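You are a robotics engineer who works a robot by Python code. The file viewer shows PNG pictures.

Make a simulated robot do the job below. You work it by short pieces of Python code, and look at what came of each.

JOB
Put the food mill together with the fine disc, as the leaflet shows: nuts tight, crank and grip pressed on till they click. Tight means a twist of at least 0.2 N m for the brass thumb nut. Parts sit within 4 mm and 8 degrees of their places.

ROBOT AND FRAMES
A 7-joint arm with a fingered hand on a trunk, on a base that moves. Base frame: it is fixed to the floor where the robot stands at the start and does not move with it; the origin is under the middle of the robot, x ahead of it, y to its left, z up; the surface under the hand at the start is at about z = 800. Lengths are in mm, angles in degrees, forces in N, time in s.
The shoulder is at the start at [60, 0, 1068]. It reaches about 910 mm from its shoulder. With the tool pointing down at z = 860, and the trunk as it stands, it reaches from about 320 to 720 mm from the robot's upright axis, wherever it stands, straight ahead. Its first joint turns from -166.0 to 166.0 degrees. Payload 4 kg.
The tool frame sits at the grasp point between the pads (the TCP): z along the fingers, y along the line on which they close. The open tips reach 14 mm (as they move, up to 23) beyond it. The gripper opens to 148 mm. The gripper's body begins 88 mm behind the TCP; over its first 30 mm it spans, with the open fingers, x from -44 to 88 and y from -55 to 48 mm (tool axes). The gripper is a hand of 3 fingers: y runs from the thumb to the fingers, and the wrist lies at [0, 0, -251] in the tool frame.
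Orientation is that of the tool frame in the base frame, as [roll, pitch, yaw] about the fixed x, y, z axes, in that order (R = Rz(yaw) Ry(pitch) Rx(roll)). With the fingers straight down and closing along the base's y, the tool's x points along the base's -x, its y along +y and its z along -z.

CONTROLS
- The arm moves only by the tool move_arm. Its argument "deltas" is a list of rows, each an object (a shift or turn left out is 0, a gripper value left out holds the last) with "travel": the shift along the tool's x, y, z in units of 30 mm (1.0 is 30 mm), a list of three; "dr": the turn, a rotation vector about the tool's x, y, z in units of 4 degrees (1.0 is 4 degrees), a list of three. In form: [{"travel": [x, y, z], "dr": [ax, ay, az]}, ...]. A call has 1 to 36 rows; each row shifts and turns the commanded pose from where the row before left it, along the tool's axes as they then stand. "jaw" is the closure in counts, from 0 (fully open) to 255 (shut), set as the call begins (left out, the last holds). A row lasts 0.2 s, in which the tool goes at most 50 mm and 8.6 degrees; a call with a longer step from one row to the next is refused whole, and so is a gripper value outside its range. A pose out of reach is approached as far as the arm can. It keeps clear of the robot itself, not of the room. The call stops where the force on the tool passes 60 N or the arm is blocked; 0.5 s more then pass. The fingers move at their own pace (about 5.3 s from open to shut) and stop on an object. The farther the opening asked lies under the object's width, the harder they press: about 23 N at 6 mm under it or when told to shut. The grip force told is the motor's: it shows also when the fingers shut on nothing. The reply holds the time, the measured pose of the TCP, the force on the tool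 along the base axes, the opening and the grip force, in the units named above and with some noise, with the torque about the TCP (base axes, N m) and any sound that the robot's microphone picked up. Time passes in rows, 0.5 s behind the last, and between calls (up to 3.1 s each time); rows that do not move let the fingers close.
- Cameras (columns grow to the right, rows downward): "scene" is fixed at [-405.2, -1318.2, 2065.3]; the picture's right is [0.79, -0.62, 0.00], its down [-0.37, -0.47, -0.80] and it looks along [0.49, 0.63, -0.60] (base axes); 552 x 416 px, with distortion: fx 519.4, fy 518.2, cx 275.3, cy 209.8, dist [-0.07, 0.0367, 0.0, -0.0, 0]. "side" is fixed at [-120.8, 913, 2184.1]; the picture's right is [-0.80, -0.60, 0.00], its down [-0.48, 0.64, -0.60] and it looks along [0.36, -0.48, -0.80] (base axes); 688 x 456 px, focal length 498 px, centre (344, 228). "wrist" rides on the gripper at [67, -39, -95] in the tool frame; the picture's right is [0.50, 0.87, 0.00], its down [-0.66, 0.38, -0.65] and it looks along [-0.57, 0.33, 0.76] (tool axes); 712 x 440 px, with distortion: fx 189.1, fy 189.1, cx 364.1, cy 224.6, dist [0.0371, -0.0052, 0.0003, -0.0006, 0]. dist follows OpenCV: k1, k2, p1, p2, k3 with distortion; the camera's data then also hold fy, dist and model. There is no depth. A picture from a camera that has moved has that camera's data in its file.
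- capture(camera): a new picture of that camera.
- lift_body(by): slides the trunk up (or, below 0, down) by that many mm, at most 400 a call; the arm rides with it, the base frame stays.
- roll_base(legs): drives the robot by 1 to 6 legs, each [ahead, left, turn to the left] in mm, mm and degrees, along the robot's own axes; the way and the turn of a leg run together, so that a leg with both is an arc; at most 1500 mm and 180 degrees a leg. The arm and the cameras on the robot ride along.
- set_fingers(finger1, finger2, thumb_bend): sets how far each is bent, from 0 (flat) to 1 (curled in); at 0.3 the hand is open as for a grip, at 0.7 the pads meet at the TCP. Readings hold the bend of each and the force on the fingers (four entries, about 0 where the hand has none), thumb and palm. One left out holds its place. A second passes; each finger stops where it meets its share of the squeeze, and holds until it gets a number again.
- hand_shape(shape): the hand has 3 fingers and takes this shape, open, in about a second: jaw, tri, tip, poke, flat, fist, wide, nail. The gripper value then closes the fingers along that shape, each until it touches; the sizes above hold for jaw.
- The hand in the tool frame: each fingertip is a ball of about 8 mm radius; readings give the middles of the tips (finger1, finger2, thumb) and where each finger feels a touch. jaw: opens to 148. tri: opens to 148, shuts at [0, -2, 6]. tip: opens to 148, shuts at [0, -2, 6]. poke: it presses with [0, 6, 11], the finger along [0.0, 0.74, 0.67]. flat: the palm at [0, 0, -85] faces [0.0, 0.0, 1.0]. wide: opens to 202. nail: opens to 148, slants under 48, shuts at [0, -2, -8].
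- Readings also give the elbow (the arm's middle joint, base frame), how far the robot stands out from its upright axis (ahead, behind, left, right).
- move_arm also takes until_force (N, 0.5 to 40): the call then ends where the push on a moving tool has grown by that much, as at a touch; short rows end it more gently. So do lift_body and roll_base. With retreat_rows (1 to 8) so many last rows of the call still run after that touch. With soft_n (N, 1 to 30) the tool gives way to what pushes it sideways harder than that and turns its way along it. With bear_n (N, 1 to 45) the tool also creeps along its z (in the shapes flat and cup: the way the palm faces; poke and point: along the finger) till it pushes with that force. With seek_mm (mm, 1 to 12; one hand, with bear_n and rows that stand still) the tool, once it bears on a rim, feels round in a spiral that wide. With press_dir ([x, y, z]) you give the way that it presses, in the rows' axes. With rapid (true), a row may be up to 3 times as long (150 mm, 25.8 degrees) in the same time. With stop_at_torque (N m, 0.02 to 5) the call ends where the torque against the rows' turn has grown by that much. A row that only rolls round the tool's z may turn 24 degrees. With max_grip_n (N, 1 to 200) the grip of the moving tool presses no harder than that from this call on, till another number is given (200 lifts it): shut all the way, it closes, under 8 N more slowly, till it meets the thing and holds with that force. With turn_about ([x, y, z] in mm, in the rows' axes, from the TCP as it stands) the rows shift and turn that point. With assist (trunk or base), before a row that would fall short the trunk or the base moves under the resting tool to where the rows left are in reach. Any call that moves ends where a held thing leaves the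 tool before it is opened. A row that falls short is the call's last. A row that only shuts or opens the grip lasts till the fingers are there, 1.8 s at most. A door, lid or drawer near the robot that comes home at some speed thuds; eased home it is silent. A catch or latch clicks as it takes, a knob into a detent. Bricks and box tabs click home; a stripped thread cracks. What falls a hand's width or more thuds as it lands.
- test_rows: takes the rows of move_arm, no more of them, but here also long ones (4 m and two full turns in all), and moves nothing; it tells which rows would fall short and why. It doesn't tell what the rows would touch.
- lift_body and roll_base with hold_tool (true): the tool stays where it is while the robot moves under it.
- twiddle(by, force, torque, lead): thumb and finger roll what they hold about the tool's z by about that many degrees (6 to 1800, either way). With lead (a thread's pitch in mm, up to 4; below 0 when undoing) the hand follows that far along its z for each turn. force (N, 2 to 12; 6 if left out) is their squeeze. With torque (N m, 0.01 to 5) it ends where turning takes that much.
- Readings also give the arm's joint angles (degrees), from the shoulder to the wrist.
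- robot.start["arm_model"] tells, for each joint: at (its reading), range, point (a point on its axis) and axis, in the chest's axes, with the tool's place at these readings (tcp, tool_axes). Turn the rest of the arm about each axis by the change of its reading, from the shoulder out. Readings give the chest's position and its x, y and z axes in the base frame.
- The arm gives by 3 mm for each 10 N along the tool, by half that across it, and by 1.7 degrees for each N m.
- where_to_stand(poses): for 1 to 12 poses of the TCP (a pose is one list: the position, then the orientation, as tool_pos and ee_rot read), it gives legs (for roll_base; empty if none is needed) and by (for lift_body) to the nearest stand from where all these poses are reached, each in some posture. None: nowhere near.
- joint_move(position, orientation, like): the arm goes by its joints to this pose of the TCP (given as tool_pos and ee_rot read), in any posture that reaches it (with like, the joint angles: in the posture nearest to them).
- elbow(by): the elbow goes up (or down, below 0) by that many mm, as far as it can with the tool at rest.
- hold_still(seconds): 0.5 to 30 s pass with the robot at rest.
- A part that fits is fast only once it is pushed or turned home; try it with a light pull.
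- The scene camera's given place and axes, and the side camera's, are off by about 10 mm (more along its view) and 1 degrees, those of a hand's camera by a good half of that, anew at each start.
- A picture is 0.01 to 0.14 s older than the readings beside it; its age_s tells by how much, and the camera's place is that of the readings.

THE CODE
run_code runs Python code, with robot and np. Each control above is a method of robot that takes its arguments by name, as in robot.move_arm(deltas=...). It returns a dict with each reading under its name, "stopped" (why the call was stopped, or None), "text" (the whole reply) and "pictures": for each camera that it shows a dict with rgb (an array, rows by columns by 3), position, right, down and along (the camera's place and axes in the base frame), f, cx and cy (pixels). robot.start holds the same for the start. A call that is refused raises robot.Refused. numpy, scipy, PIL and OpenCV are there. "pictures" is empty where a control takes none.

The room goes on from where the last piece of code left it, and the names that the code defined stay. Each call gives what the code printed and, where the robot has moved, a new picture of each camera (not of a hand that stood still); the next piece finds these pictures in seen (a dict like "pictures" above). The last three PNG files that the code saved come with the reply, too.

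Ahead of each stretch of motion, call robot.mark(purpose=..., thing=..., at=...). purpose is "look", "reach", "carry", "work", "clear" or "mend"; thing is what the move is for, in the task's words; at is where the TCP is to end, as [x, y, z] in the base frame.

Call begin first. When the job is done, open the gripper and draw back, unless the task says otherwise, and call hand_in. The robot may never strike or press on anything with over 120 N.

Request:
begin()

```text
The code runs in /workdir/runs/start0.
clock: 0.0
tool_pos: [302.8, -222.1, 1214.3]
ee_rot: [-179.9, 0.2, 180.0]
ft_force: [-0.7, -0.1, 0.4]
ft_torque: [0.04, 0.0, -0.01]
opening: 147.9
grasp_force: 0.0
shape: jaw
bend: [0.3, 0.3, 0.3]
finger forces: [0.1, 0.1, 0.0, 0.1, 0.1, 0.0]
fingertips: [[71.4, 42.4, 5.8], [-71.1, 41.8, 6.6], [-0.1, -81.9, 5.7]]
joint angles: [-15.6, -8.1, -50.8, 90.7, -6.3, 94.3, -125.3]
elbow: [45.5, -32.6, 1404.4]
trunk travel left (down, up): [-503.0, 87.0]
robot x, y, heading: [1.9, -1.4, 0.3]
stands out: [385.0, 285.0, 327.0, 313.0]
chest position: [0.5, -0.6, 1067.3]
chest axes: [[1.0, 0.0, 0.0], [0.0, 1.0, 0.0], [0.0, 0.0, 1.0]]
at 0 s; pictures: scene, wrist, side
```

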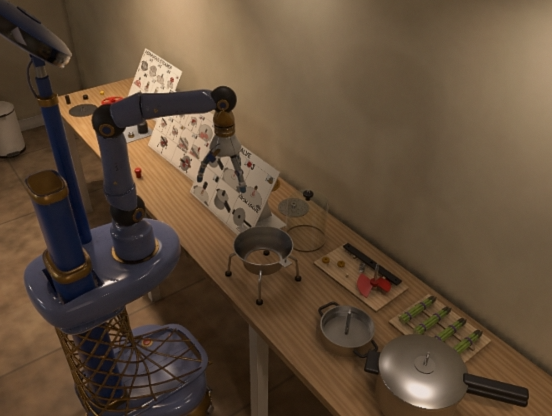

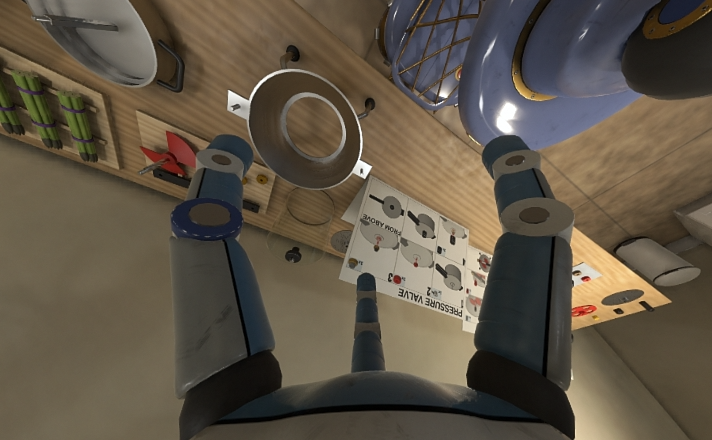

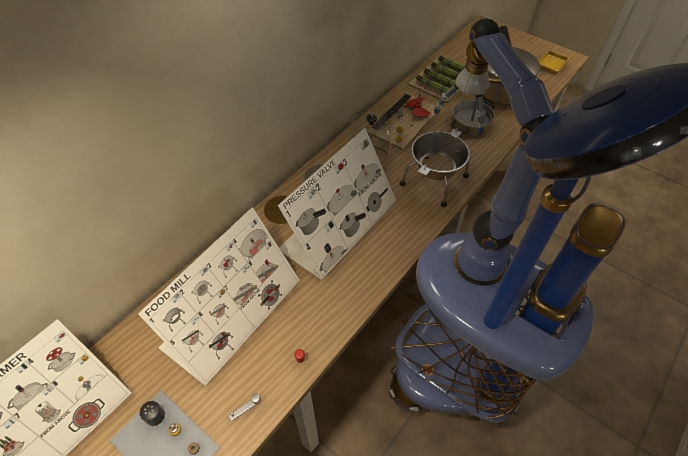

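```python
from PIL import Image
import cv2, os
print(robot.start.keys())
P=robot.start['pictures']
for k,v in P.items():
    print(k,{a:(b if a!='rgb' else b.shape) for a,b in v.items()})
def crop(pic,box,s,name):
    im=Image.fromarray(pic['rgb'] if isinstance(pic,dict) else pic).crop(box)
    im=im.resize((int(im.width*s),int(im.height*s)),Image.LANCZOS); im.save(name)
crop(P['side'],(130,195,310,395),6,'a.png')
crop(P['scene'],(210,160,430,320),5,'b.png')
crop(P['side'],(340,50,520,220),6,'c.png')
print(robot.start['arm_model'])
```

```text
dict_keys(['stopped', 'text', 'clock', 'tool_pos', 'ee_rot', 'ft_force', 'ft_torque', 'opening', 'grasp_force', 'shape', 'bend', 'finger forces', 'fingertips', 'joint angles', 'elbow', 'trunk travel left (down, up)', 'robot x, y, heading', 'stands out', 'chest position', 'chest axes', 'pictures', 'arm_model'])
scene {'position': array([ -405.2, -1318.2,  2065.3]), 'right': array([ 0.7879, -0.6158,  0.    ]), 'down': array([-0.3702, -0.4737, -0.7991]), 'along': array([ 0.4921,  0.6297, -0.6012]), 'f': 519.4, 'cx': 275.3, 'cy': 209.8, 'fy': 518.2, 'dist': array([-0.07  ,  0.0367,  0.    , -0.    ,  0.    ]), 'model': 'radial', 'age_s': 0.119, 'rgb': (416, 552, 3)}
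wrist {'position': array([ 234.7, -262. , 1309.3]), 'right': array([-0.4991,  0.8666, -0.0022]), 'down': array([0.6538, 0.3783, 0.6552]), 'along': array([ 0.5687,  0.3255, -0.7555]), 'f': 189.1, 'cx': 364.1, 'cy': 224.6, 'fy': 189.1, 'dist': array([ 0.0371, -0.0052,  0.0003, -0.0006,  0.    ]), 'model': 'radial', 'age_s': 0.117, 'rgb': (440, 712, 3)}
side {'position': array([-120.8,  913. , 2184.1]), 'right': array([-0.7967, -0.6044,  0.    ]), 'down': array([-0.4833,  0.6371, -0.6004]), 'along': array([ 0.3629, -0.4783, -0.7997]), 'f': 497.9, 'cx': 344.0, 'cy': 228.0, 'age_s': 0.111, 'rgb': (456, 688, 3)}
{'at': [-15.59, -8.08, -50.76, 90.68, -6.27, 94.33, -125.34], 'range': [[-164.0, 164.0], [-84.0, 118.0], [-147.0, 147.0], [2.0, 147.0], [-164.0, 164.0], [-115.0, 115.0], [-172.0, 172.0]], 'point': [[60.0, 0.0, -161.7], [60.0, 0.0, 0.2], [46.3, -3.8, 100.2], [44.1, -33.8, 336.7], [123.6, -95.2, 380.9], [302.4, -222.1, 397.8], [302.5, -222.2, 327.8]], 'axis': [[0.0, 0.0, -1.0], [-0.2688, 0.9632, 0.0], [-0.1353, -0.0378, 0.9901], [0.5685, 0.8154, 0.1089], [0.813, -0.5771, 0.0772], [0.5789, 0.8154, 0.0], [0.0014, -0.0009, -1.0]], 'slides': [False, False, False, False, False, False, False], 'tcp': [302.8, -222.3, 147.2], 'tool_axes': [[-1.0, 0.0005, -0.0014], [0.0005, 1.0, -0.0009], [0.0014, -0.0009, -1.0]]}
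at 0 s; pictures: a.png, b.png, c.png
```

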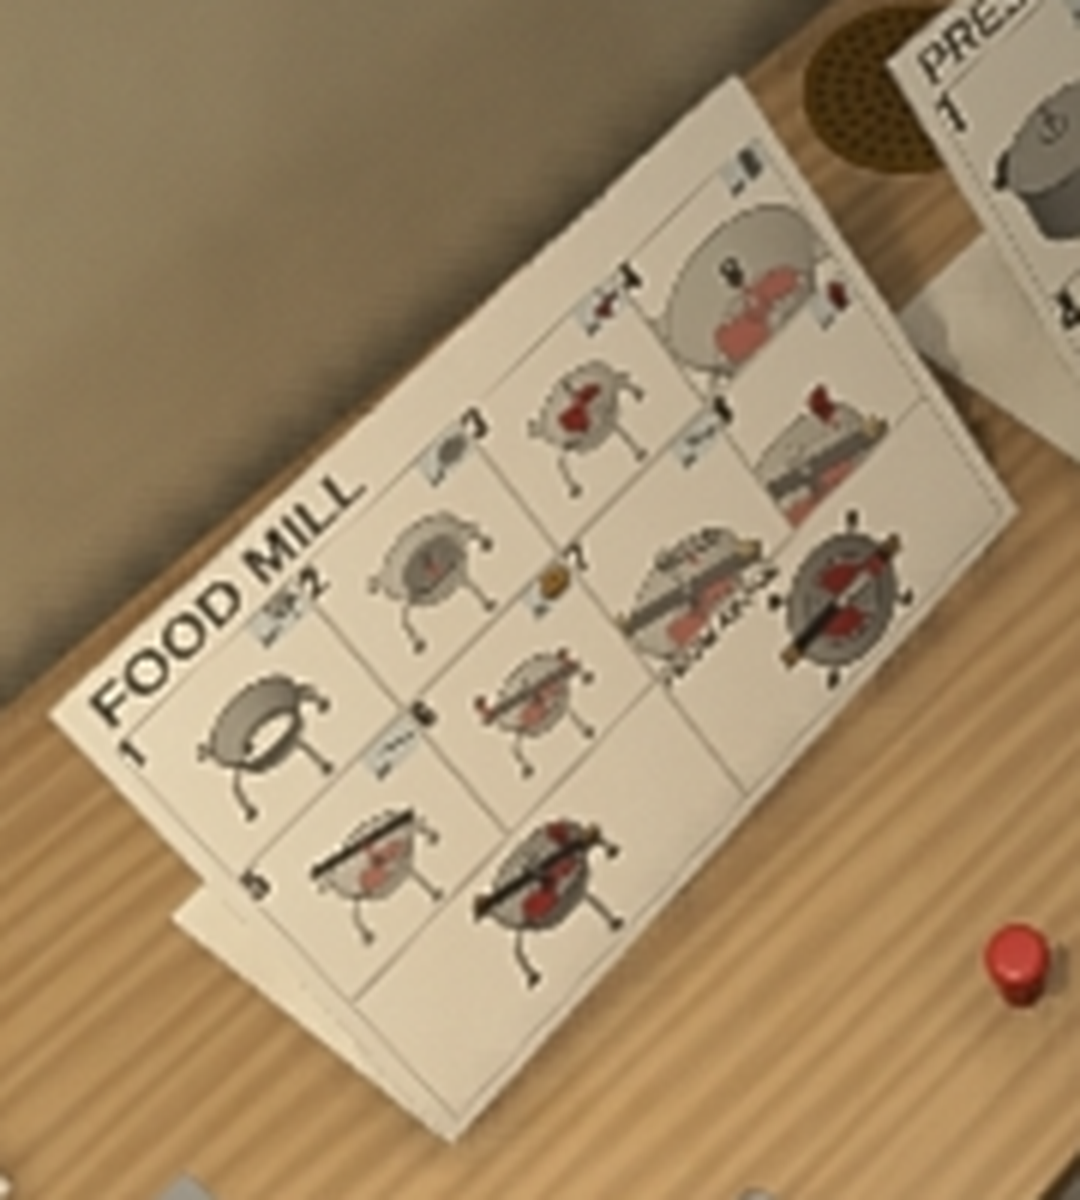

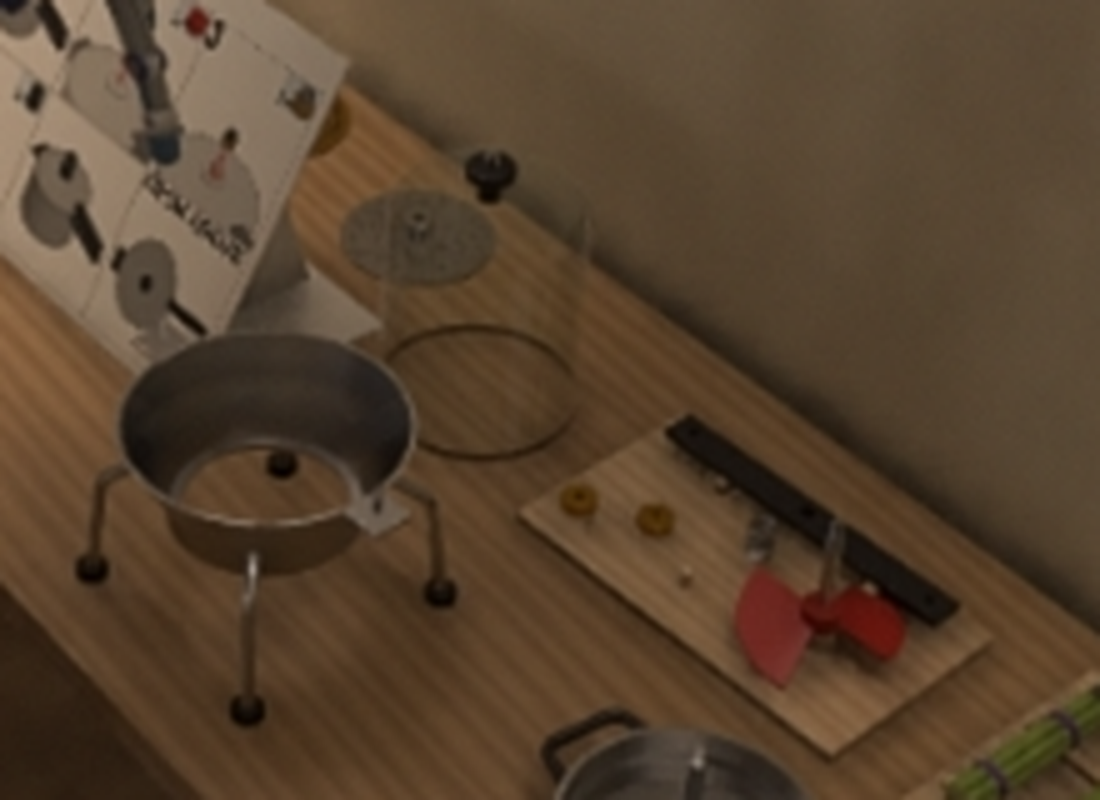

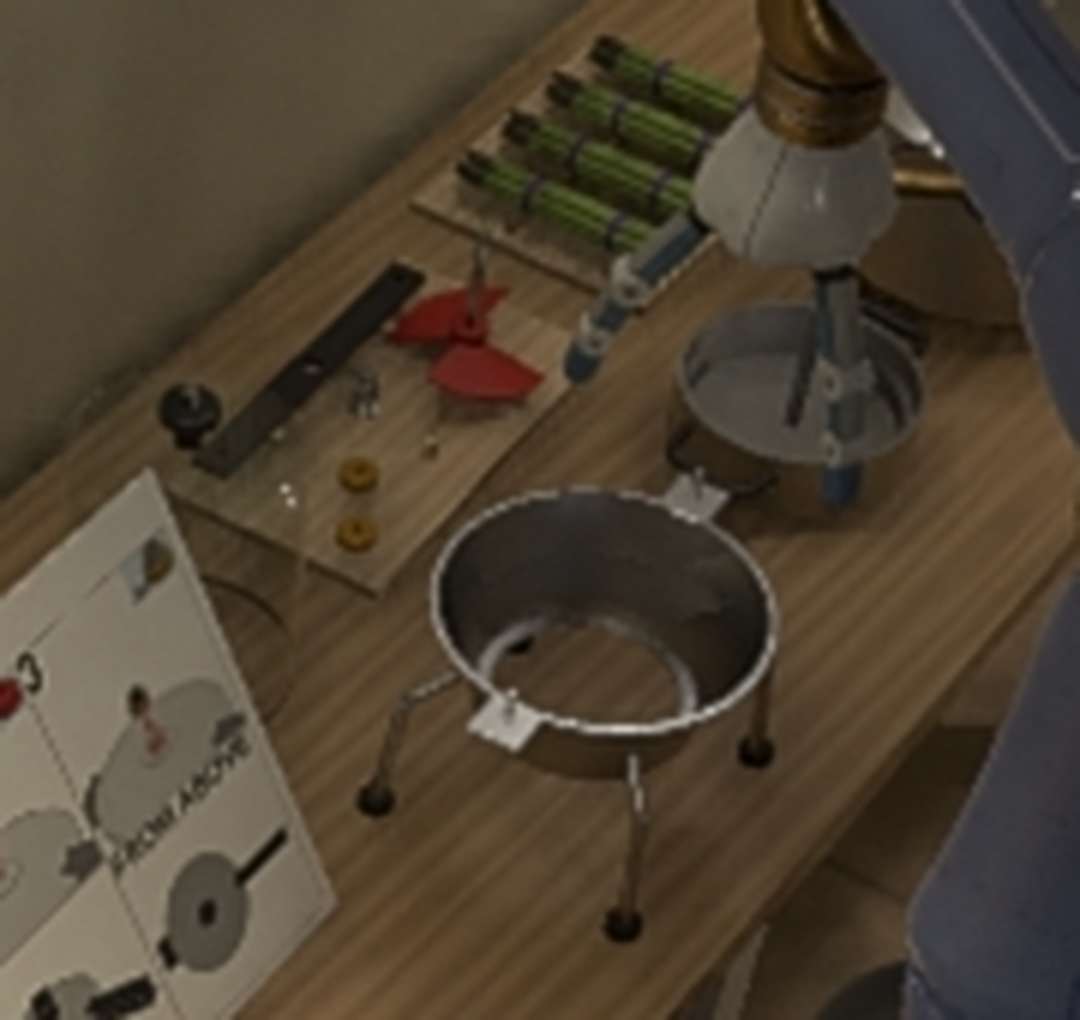

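```python
import time
def cap(cam,n=8):
    acc=None
    for i in range(n):
        r=robot.capture(camera=cam); p=r['pictures'][cam]
        acc=p['rgb'].astype(float) if acc is None else acc+p['rgb']
    q=dict(p); q['rgb']=np.clip(acc/n+.5,0,255).astype(np.uint8); q['f32']=acc/n; q['r']={k:v for k,v in r.items() if k!='pictures'}
    return q
def K(p): return np.array([[p['f'],0,p['cx']],[0,p.get('fy',p['f']),p['cy']],[0,0,1.]])
def D(p): return np.array(p.get('dist',np.zeros(5)),float)
def RC(p): return np.array([p['right'],p['down'],p['along']],float)
def ray(p,u,v):
    x=cv2.undistortPointsIter(np.array([[[u,v]]],float),K(p),D(p),None,None,(3,100,1e-9))[0,0]
    d=RC(p).T@np.array([x[0],x[1],1.]); return np.array(p['position'],float),d/np.linalg.norm(d)
def onz(p,u,v,z):
    o,d=ray(p,u,v); return o+d*(z-o[2])/d[2]
def proj(p,X):
    X=np.atleast_2d(np.array(X,float)); c=(X-p['position'])@RC(p).T
    return cv2.projectPoints(c,np.zeros(3),np.zeros(3),K(p),D(p))[0][:,0].squeeze()
def tri(obs):
    A=np.zeros((3,3));b=np.zeros(3);rs=[]
    for p,u,v in obs:
        o,d=ray(p,u,v);M=np.eye(3)-np.outer(d,d);A+=M;b+=M@o;rs.append((o,M))
    X=np.linalg.solve(A,b); return X.round(1),[round(float(np.linalg.norm(M@(X-o))),1) for o,M in rs]
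t=time.time()
S0=cap('scene',12);D0=cap('side',12);W0=cap('wrist',12)
print(time.time()-t,W0['r'].get('clock'),W0['r']['text'])
def crop(pic,box,s,name,g=1.0,grid=0):
    a=pic['rgb'] if isinstance(pic,dict) else pic
    if g!=1: a=(255*(a/255.)**g).astype(np.uint8)
    im=Image.fromarray(a).crop(box)
    im=im.resize((int(im.width*s),int(im.height*s)),Image.BICUBIC)
    if grid:
        from PIL import ImageDraw
        d=ImageDraw.Draw(im)
        for x in range(-(-box[0]//grid)*grid,box[2],grid):
            X=(x-box[0]+.5)*s; d.line([X,0,X,8],fill='cyan'); d.text((X+2,8),str(x),fill='cyan')
            for y in range(-(-box[1]//grid)*grid,box[3],grid):
                Y=(y-box[1]+.5)*s; d.ellipse([X-1,Y-1,X+1,Y+1],fill='cyan')
        for y in range(-(-box[1]//grid)*grid,box[3],grid):
            Y=(y-box[1]+.5)*s; d.line([0,Y,8,Y],fill='cyan'); d.text((10,Y-5),str(y),fill='cyan')
    im.save(name)
# rectify leaflet
src=np.float32([[130+50/6,195+712/6],[130+735/6,195+72/6],[130+1018/6,195+510/6],[130+452/6,195+1142/6]])-0.5
dst=np.float32([[0,0],[1400,0],[1400,1050],[0,1050]])
H=cv2.getPerspectiveTransform(src,dst)
Image.fromarray(cv2.warpPerspective(D0['rgb'],H,(1400,1050),flags=cv2.INTER_CUBIC)).save('a.png')
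crop(D0,(0,290,330,456),4,'b.png',.8)
crop(W0,(100,40,420,300),4,'c.png',.7)
```

```text
17.646566152572632 None taken
at 0 s; pictures: a.png, b.png, c.png
```

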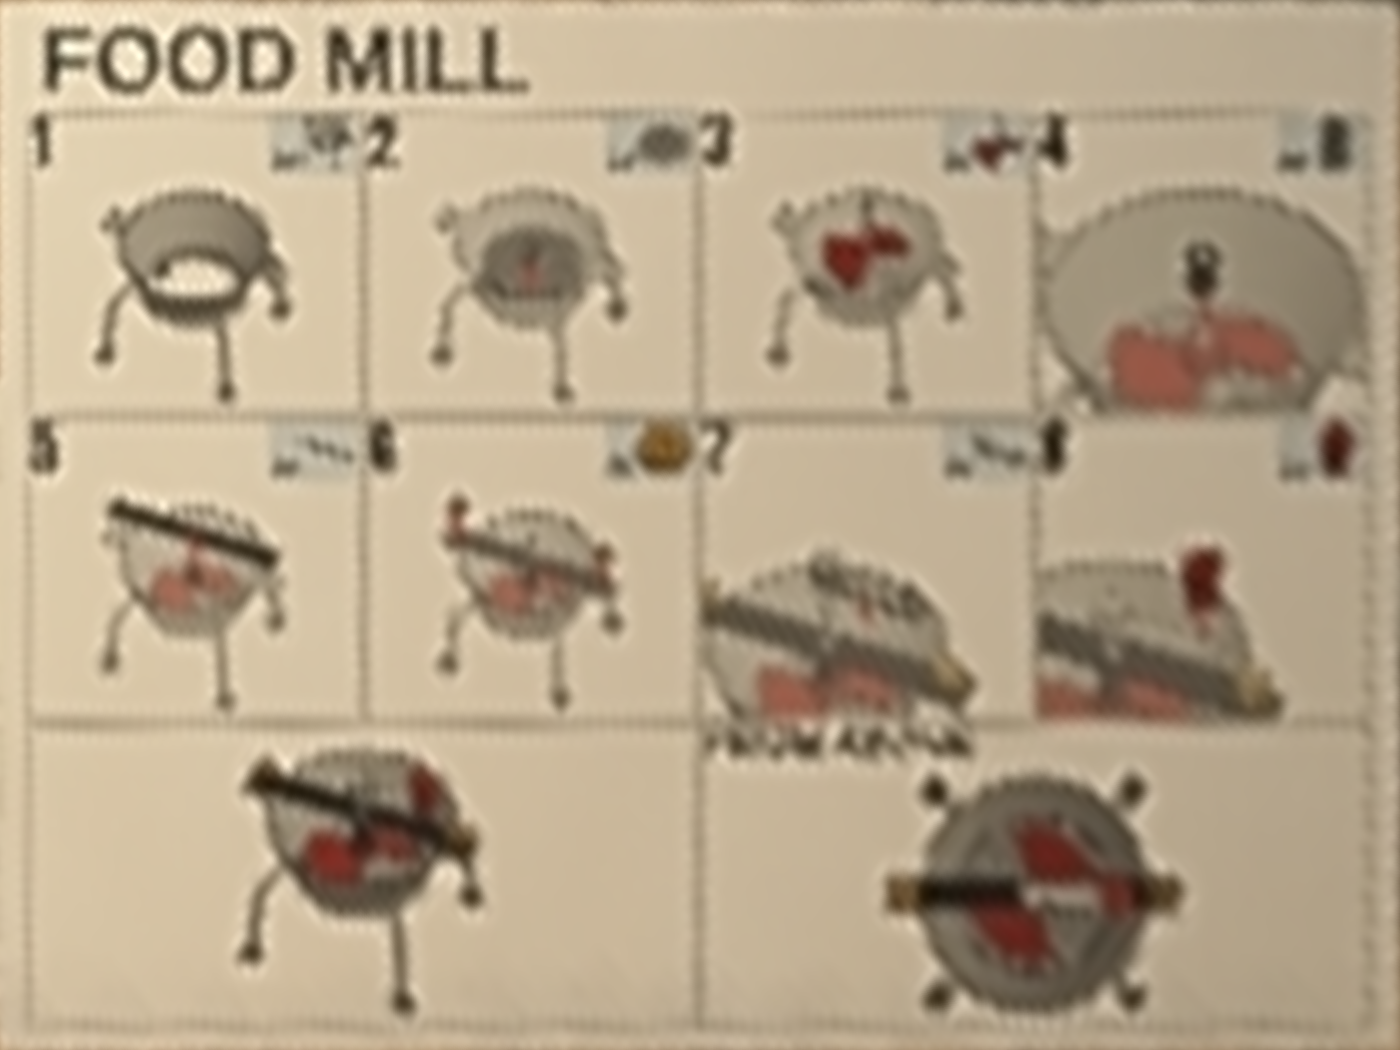

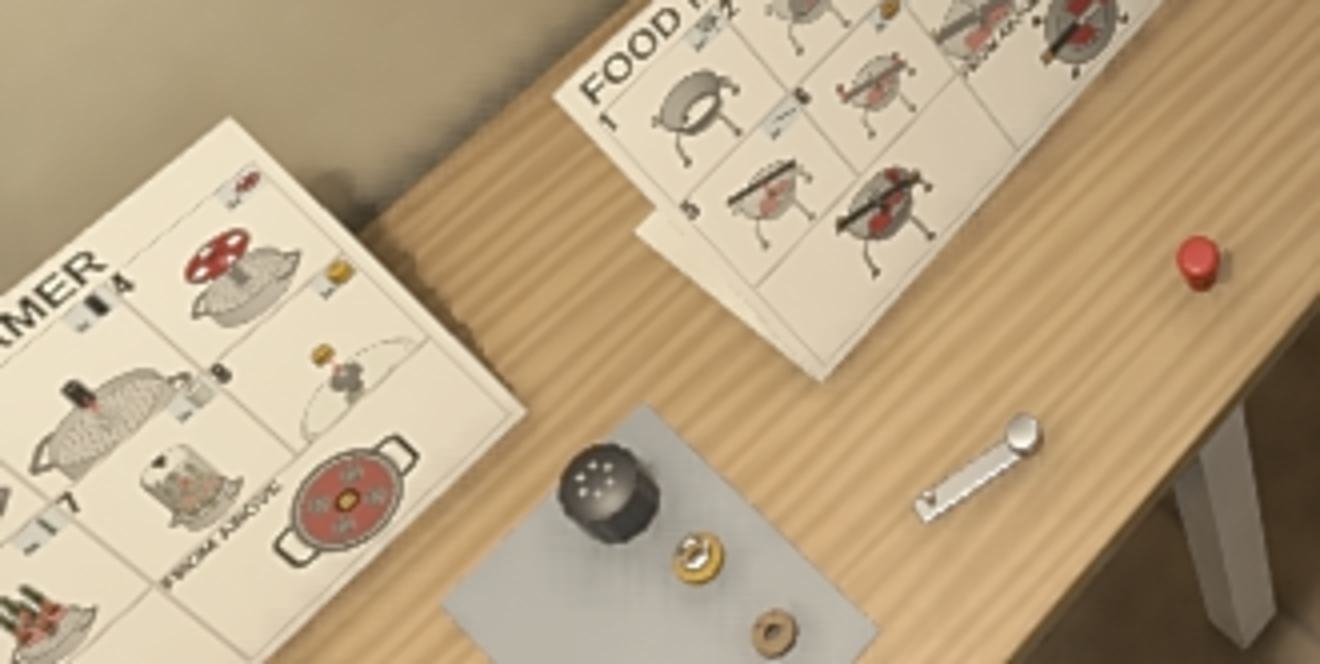

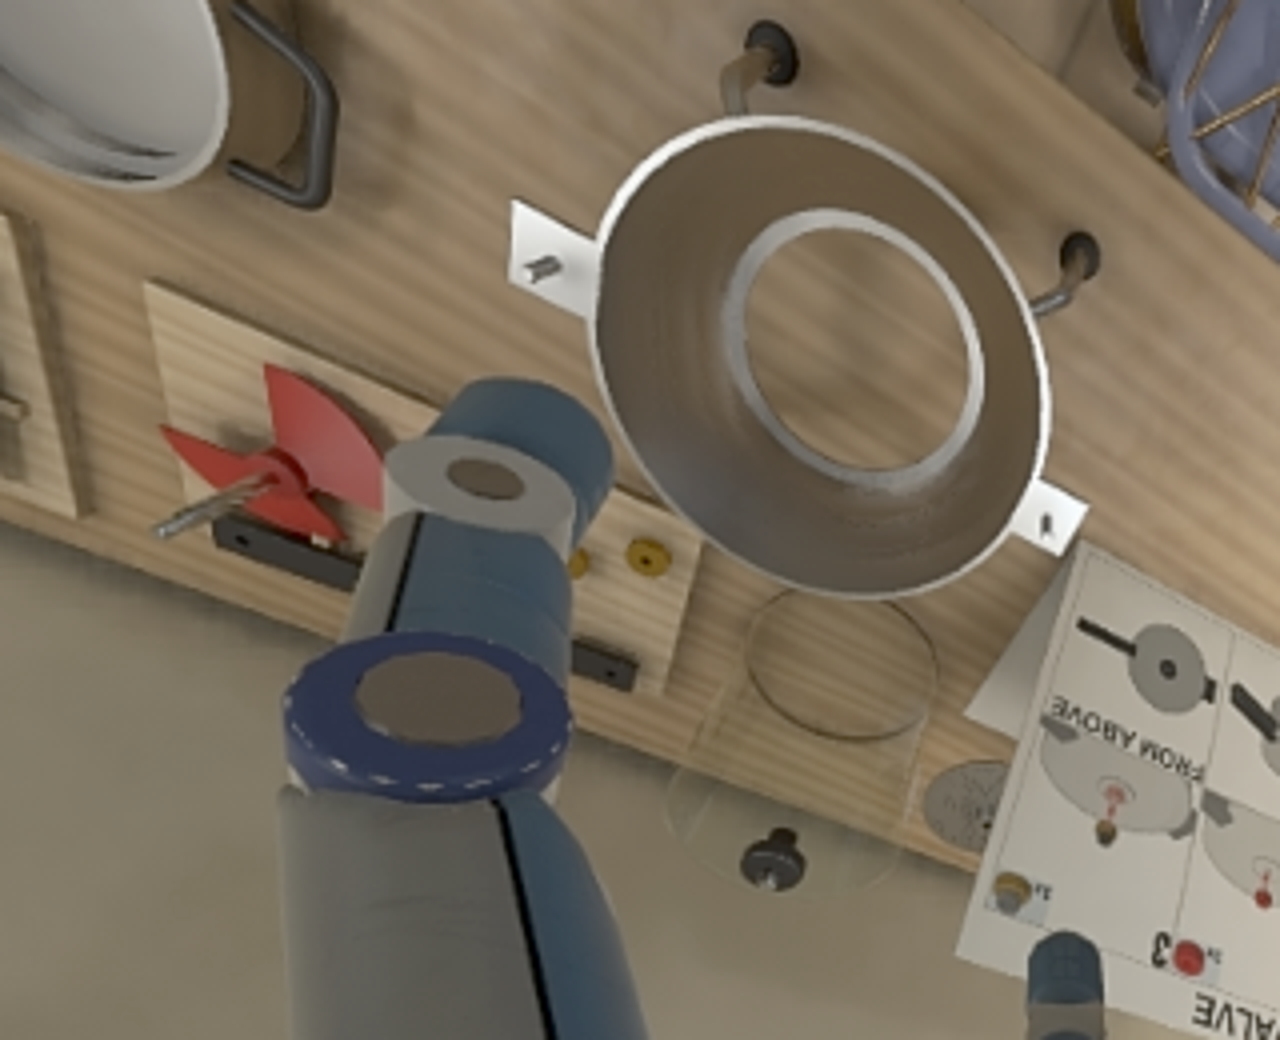

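```python
crop(S0,(215,175,415,315),7,'a.png',.7,10)
crop(D0,(350,75,490,215),9,'b.png',.7,10)
crop(D0,(250,120,400,260),8,'c.png',.7,10)
```

```text
at 0 s; pictures: a.png, b.png, c.png
```

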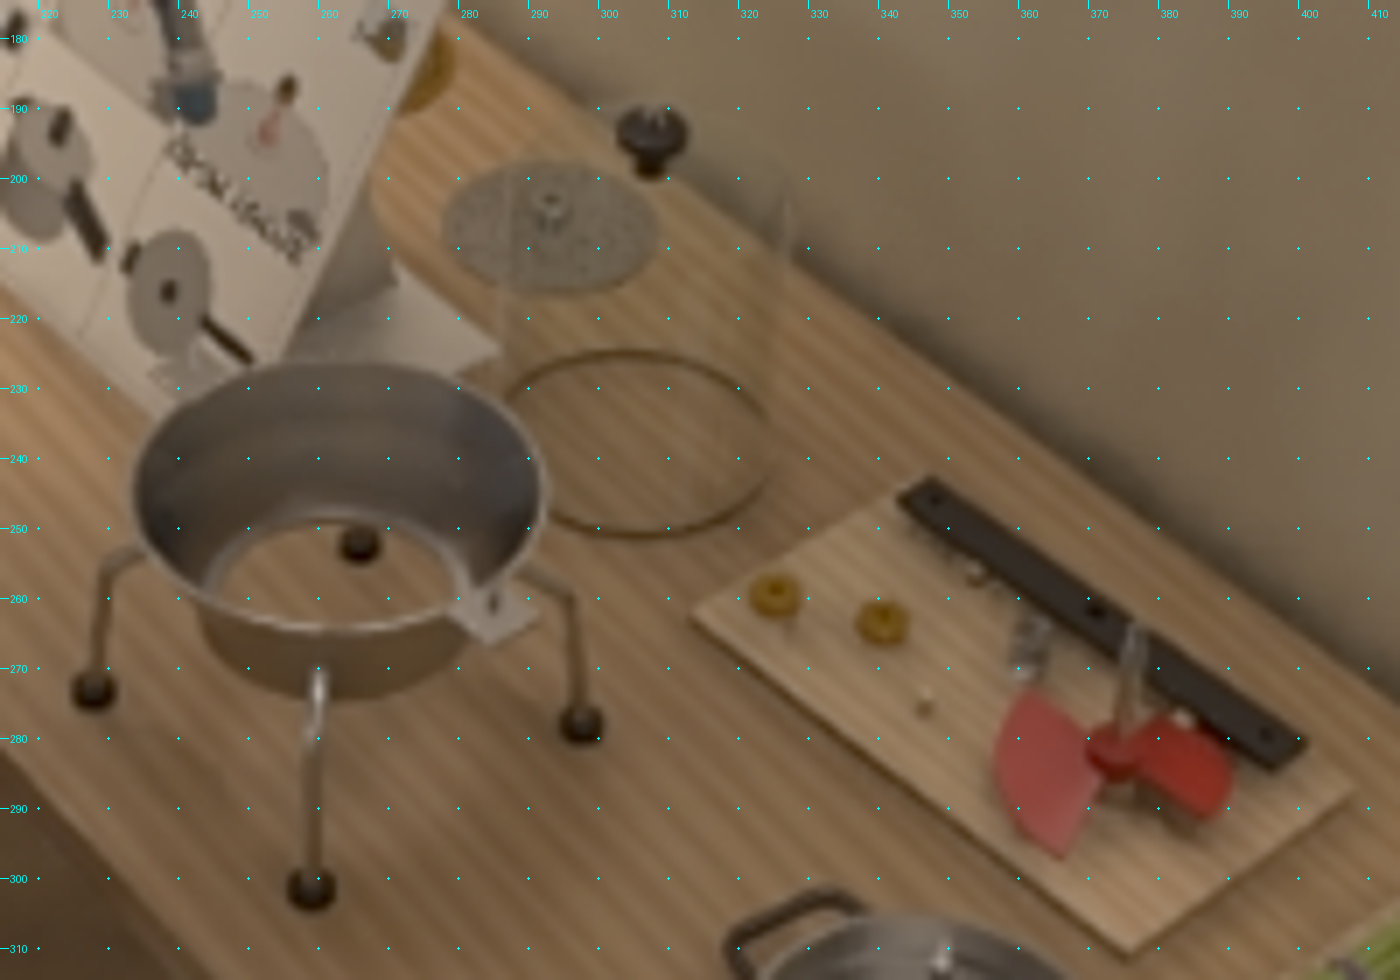

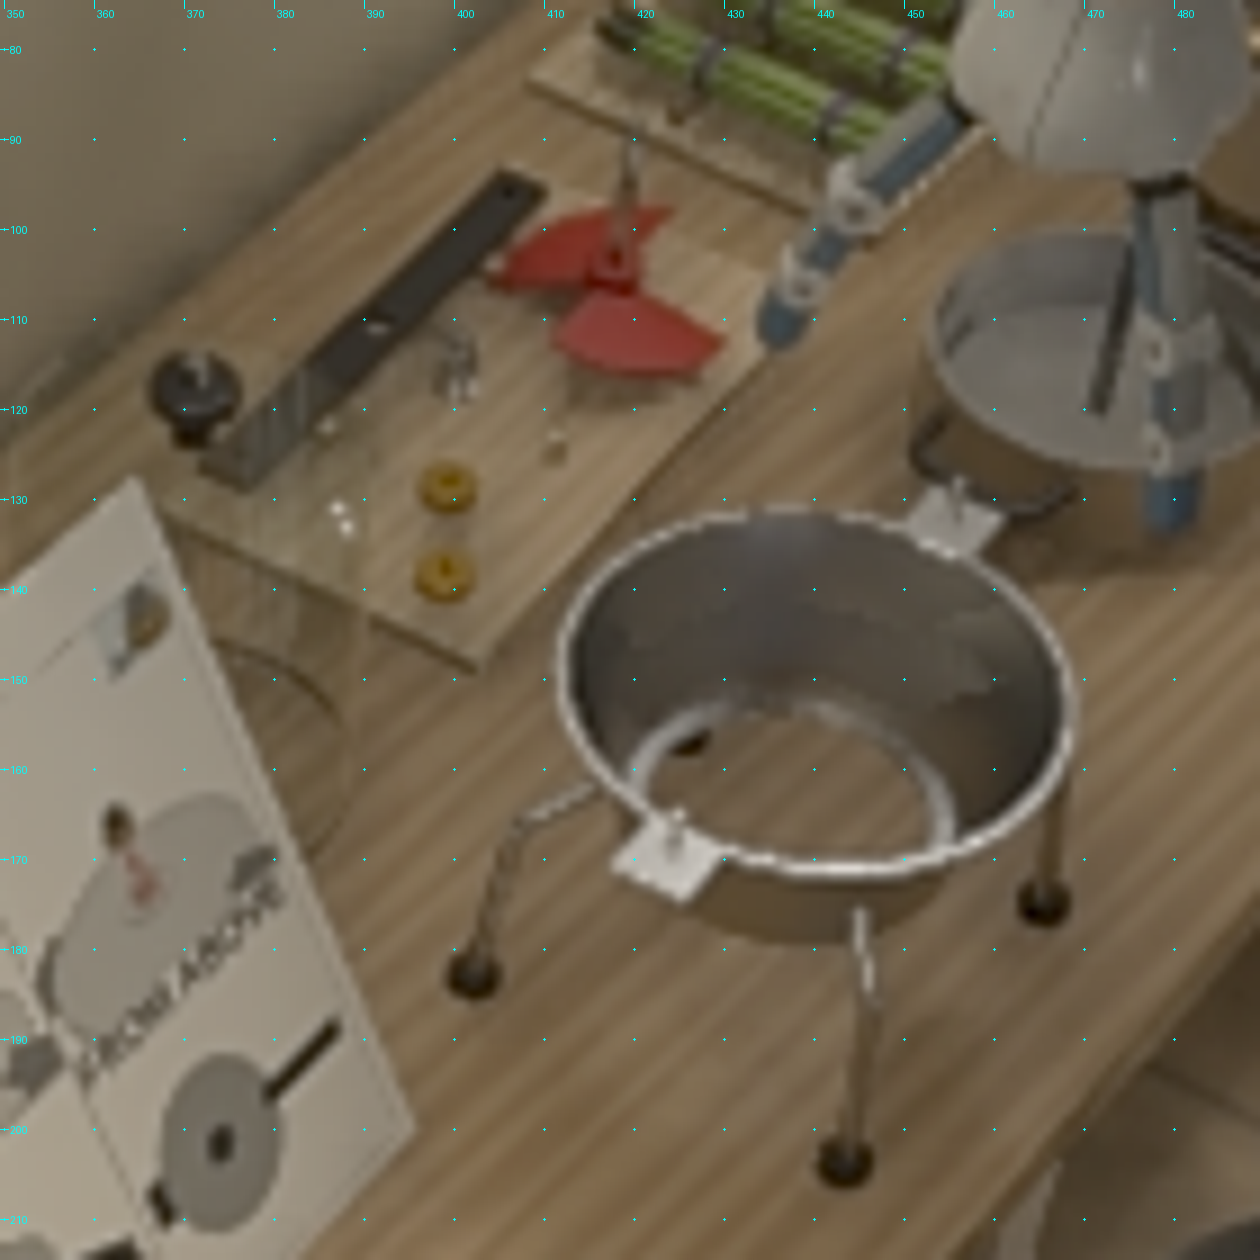

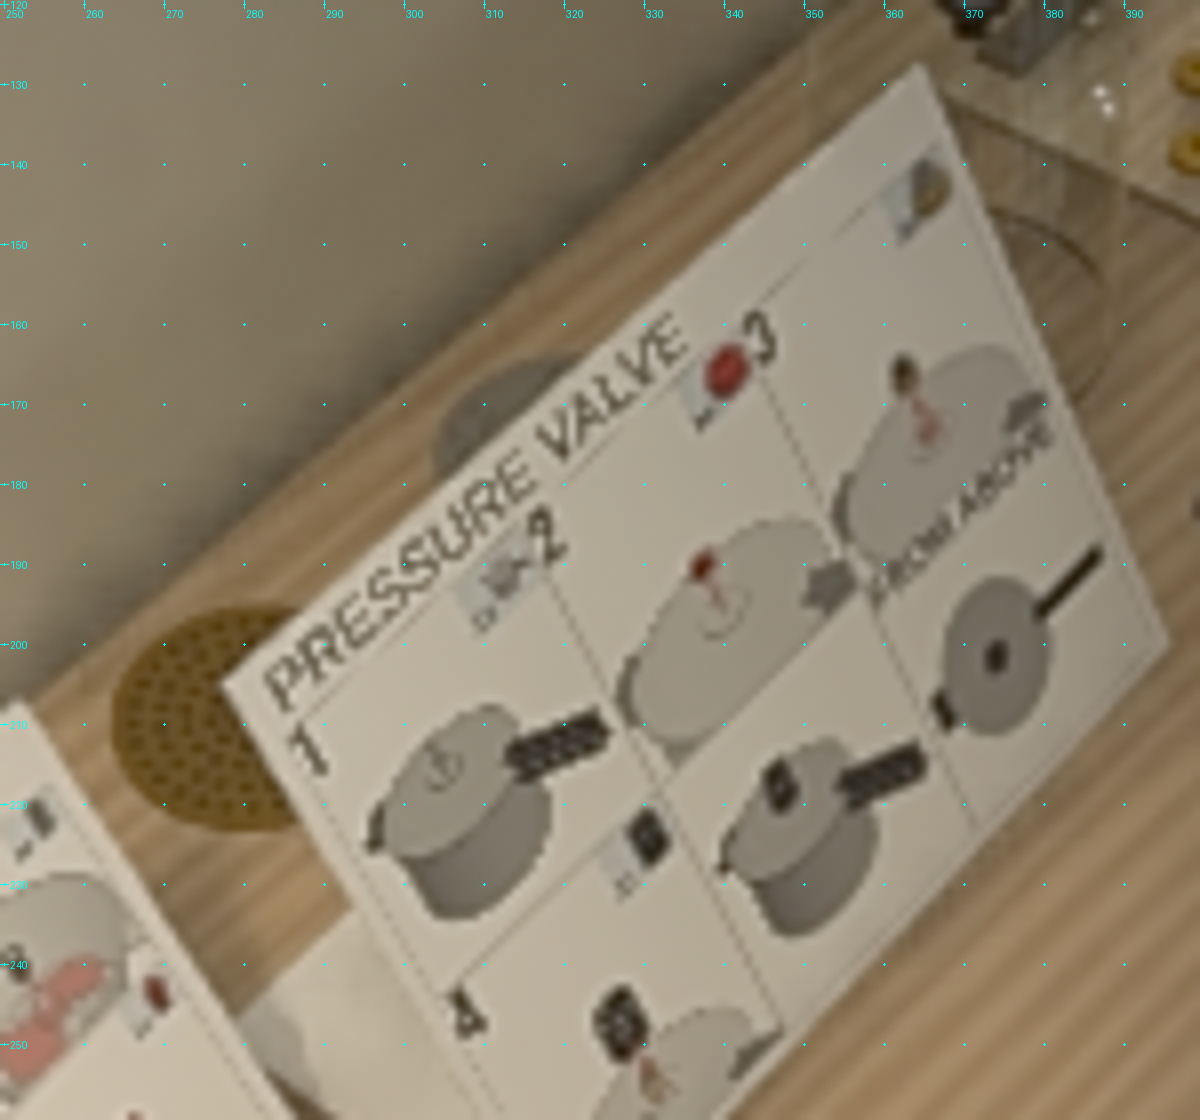

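```python
def cs(x,y): return (215+x/7-.5,175+y/7-.5)
def cd(x,y): return (350+x/9-.5,75+y/9-.5)
def cd2(x,y): return (250+x/8-.5,120+y/8-.5)
def cw(x,y): return (100+x/4-.5,40+y/4-.5)
O={
'footNL':dict(s=cs(93,691),d=cd(845,1163),w=cw(1079,256)),
'footNR':dict(s=cs(311,889),d=cd(1044,903),w=cw(772,53)),
'footFL':dict(s=cs(359,545),d=cd(473,975)),
'footFR':dict(s=cs(581,724),d=cd(686,737)),
'nut1':dict(s=cs(775,591),d=cd(445,570),w=cw(648,558)),
'nut2':dict(s=cs(883,618),d=cd(448,481)),
'brL':dict(s=cs(934,499),w=cw(615,670)),
'brM':dict(s=cs(1095,610),d=cd(378,325)),
'brR':dict(s=cs(1266,733),d=cd(509,191),w=cw(243,541)),
'studR':dict(s=cs(493,610),d=cd(957,518),w=cw(553,265)),
'studL':dict(d=cd(675,853),w=cw(1046,516)),
'studRtop':dict(d=cd(960,482),w=cw(530,274)),
'studLtop':dict(d=cd(677,815),w=cw(1048,535)),
'shafttop':dict(s=cs(1137,628),d=cd(638,125),w=cw(160,531)),
'hub':dict(s=cs(1119,742),d=cd(617,255),w=cw(275,477)),
'knob':dict(s=cs(652,130),d=cd(194,385),w=cw(772,864)),
'boardNL':dict(s=cs(690,612),d=cd(478,662)),
'boardNR':dict(s=cs(1130,952),w=cw(145,283)),
'pvTR':dict(d=cd(133,477),w=cw(956,952),s=(210+349/5-.5,160+62/5-.5)),
'pvBR':dict(d=cd(416,1130),w=cw(1080,541)),
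'pvfoot':dict(s=cs(505,352),w=cw(965,716)),
'spring':dict(s=cs(1034,625),d=cd(458,350)),
'springb':dict(s=cs(1027,675),d=cd(458,392)),
'grip':dict(s=(138,171),d=(299.3,354.5)),
}
cams=dict(s=S0,d=D0,w=W0)
for k,o in O.items(): print(k,*tri([(cams[c],*uv) for c,uv in o.items()]))
crop(S0,(50,30,200,200),7,'a.png',.7,10)
crop(D0,(210,330,330,440),9,'b.png',.8,10)
crop(W0,(420,190,700,350),5,'c.png',.7,10)
```

```text
footNL [ 280.2 -205.7  817.4] [18.9, 2.7, 17.4]
footNR [ 285.2 -374.3  819.8] [16.9, 2.2, 15.2]
footFL [ 442.1 -191.4  820.7] [10.6, 10.6]
footFR [ 446.8 -361.9  819.4] [8.9, 8.9]
nut1 [ 573.6 -369.8  844.1] [15.0, 8.7, 10.5]
nut2 [ 601.8 -411.8  840.4] [11.3, 11.3]
brL [ 662.9 -377.2  860.7] [7.8, 7.8]
brM [ 683.6 -476.1  844.6] [9.9, 9.9]
brR [ 685.4 -589.9  850.6] [14.4, 8.9, 6.8]
studR [ 368.5 -395.9  967.9] [14.4, 3.2, 11.3]
studL [ 374.5 -187.5  953.6] [3.6, 3.6]
studRtop [ 377.9 -400.6  983.6] [2.8, 2.8]
studLtop [ 375.1 -186.3  973.8] [2.7, 2.7]
shafttop [ 610.8 -560.3  939.8] [13.5, 8.4, 5.7]
hub [ 611.9 -560.7  867.2] [14.4, 8.7, 5.9]
knob [ 610.5 -224.3 1024.7] [14.2, 11.3, 11.2]
boardNL [ 537.7 -339.1  826.4] [9.8, 9.8]
boardNR [ 545.4 -633.8  829.2] [11.9, 11.9]
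pvTR [ 568.5 -120.5 1074.2] [10.0, 12.6, 15.7]
pvBR [ 437.2 -126.4  805.7] [4.7, 4.7]
pvfoot [ 576.8 -142.8  854.4] [11.7, 11.7]
spring [ 640.5 -473.2  855.6] [8.5, 8.5]
springb [ 638.3 -476.7  827.9] [10.7, 10.7]
grip [304.6 548.1 850. ] [10.7, 10.7]
at 0 s; pictures: a.png, b.png, c.png
```

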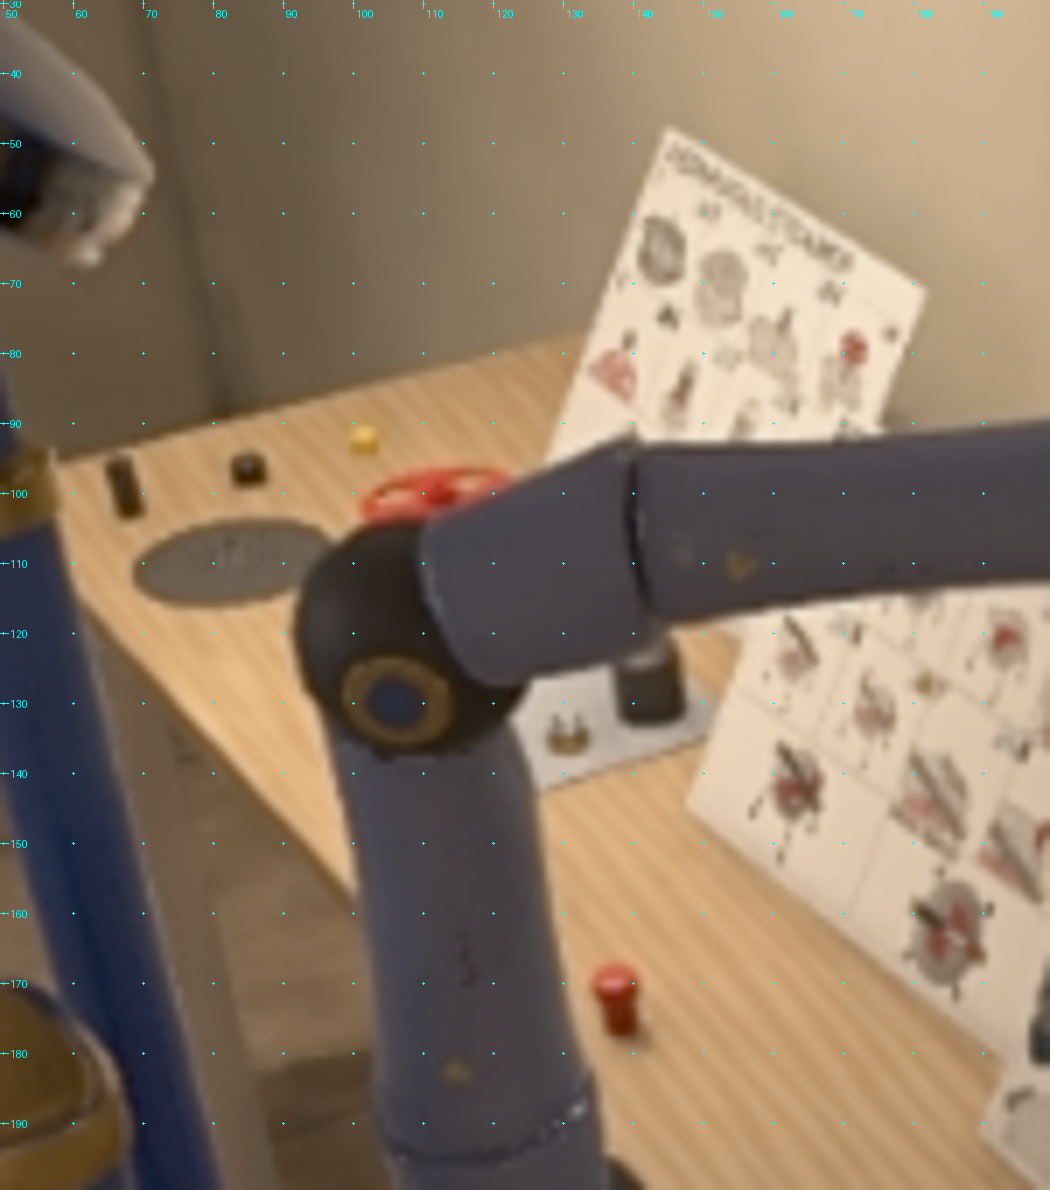

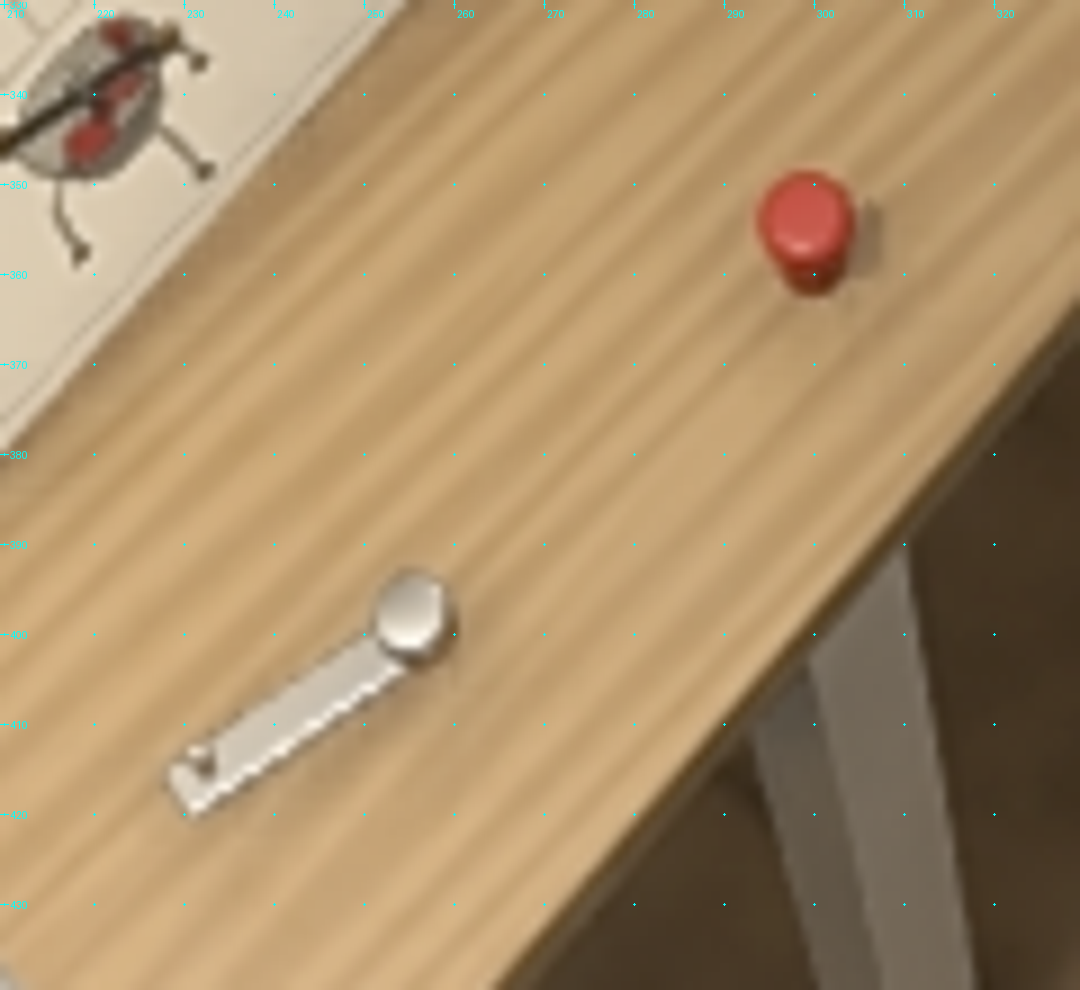

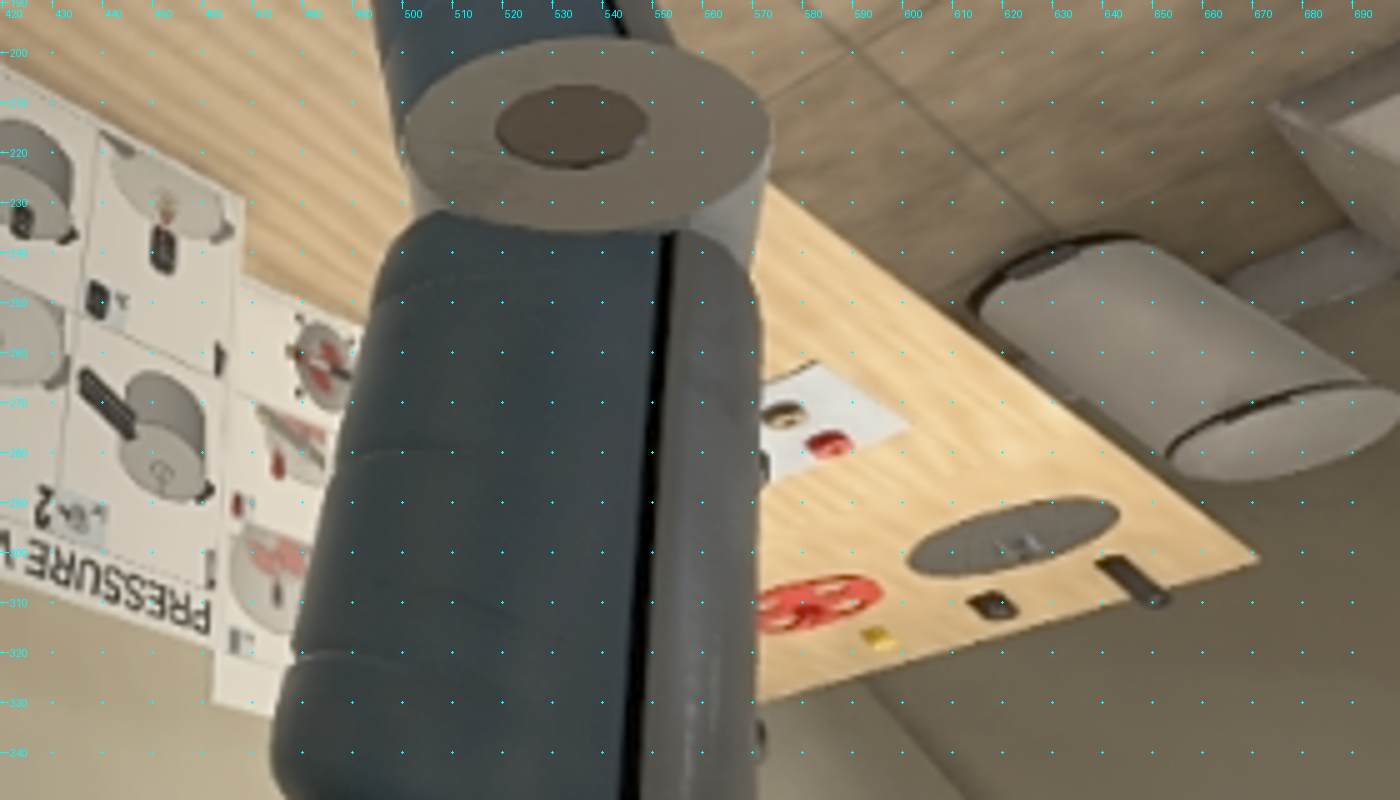

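```python
crop(S0,(180,120,290,240),9,'a.png',.8,10)
crop(W0,(180,120,560,320),3.6,'b.png',.8,20)
crop(D0,(370,60,688,456),3,'c.png',.6,20)
```

```text
at 0 s; pictures: a.png, b.png, c.png
```

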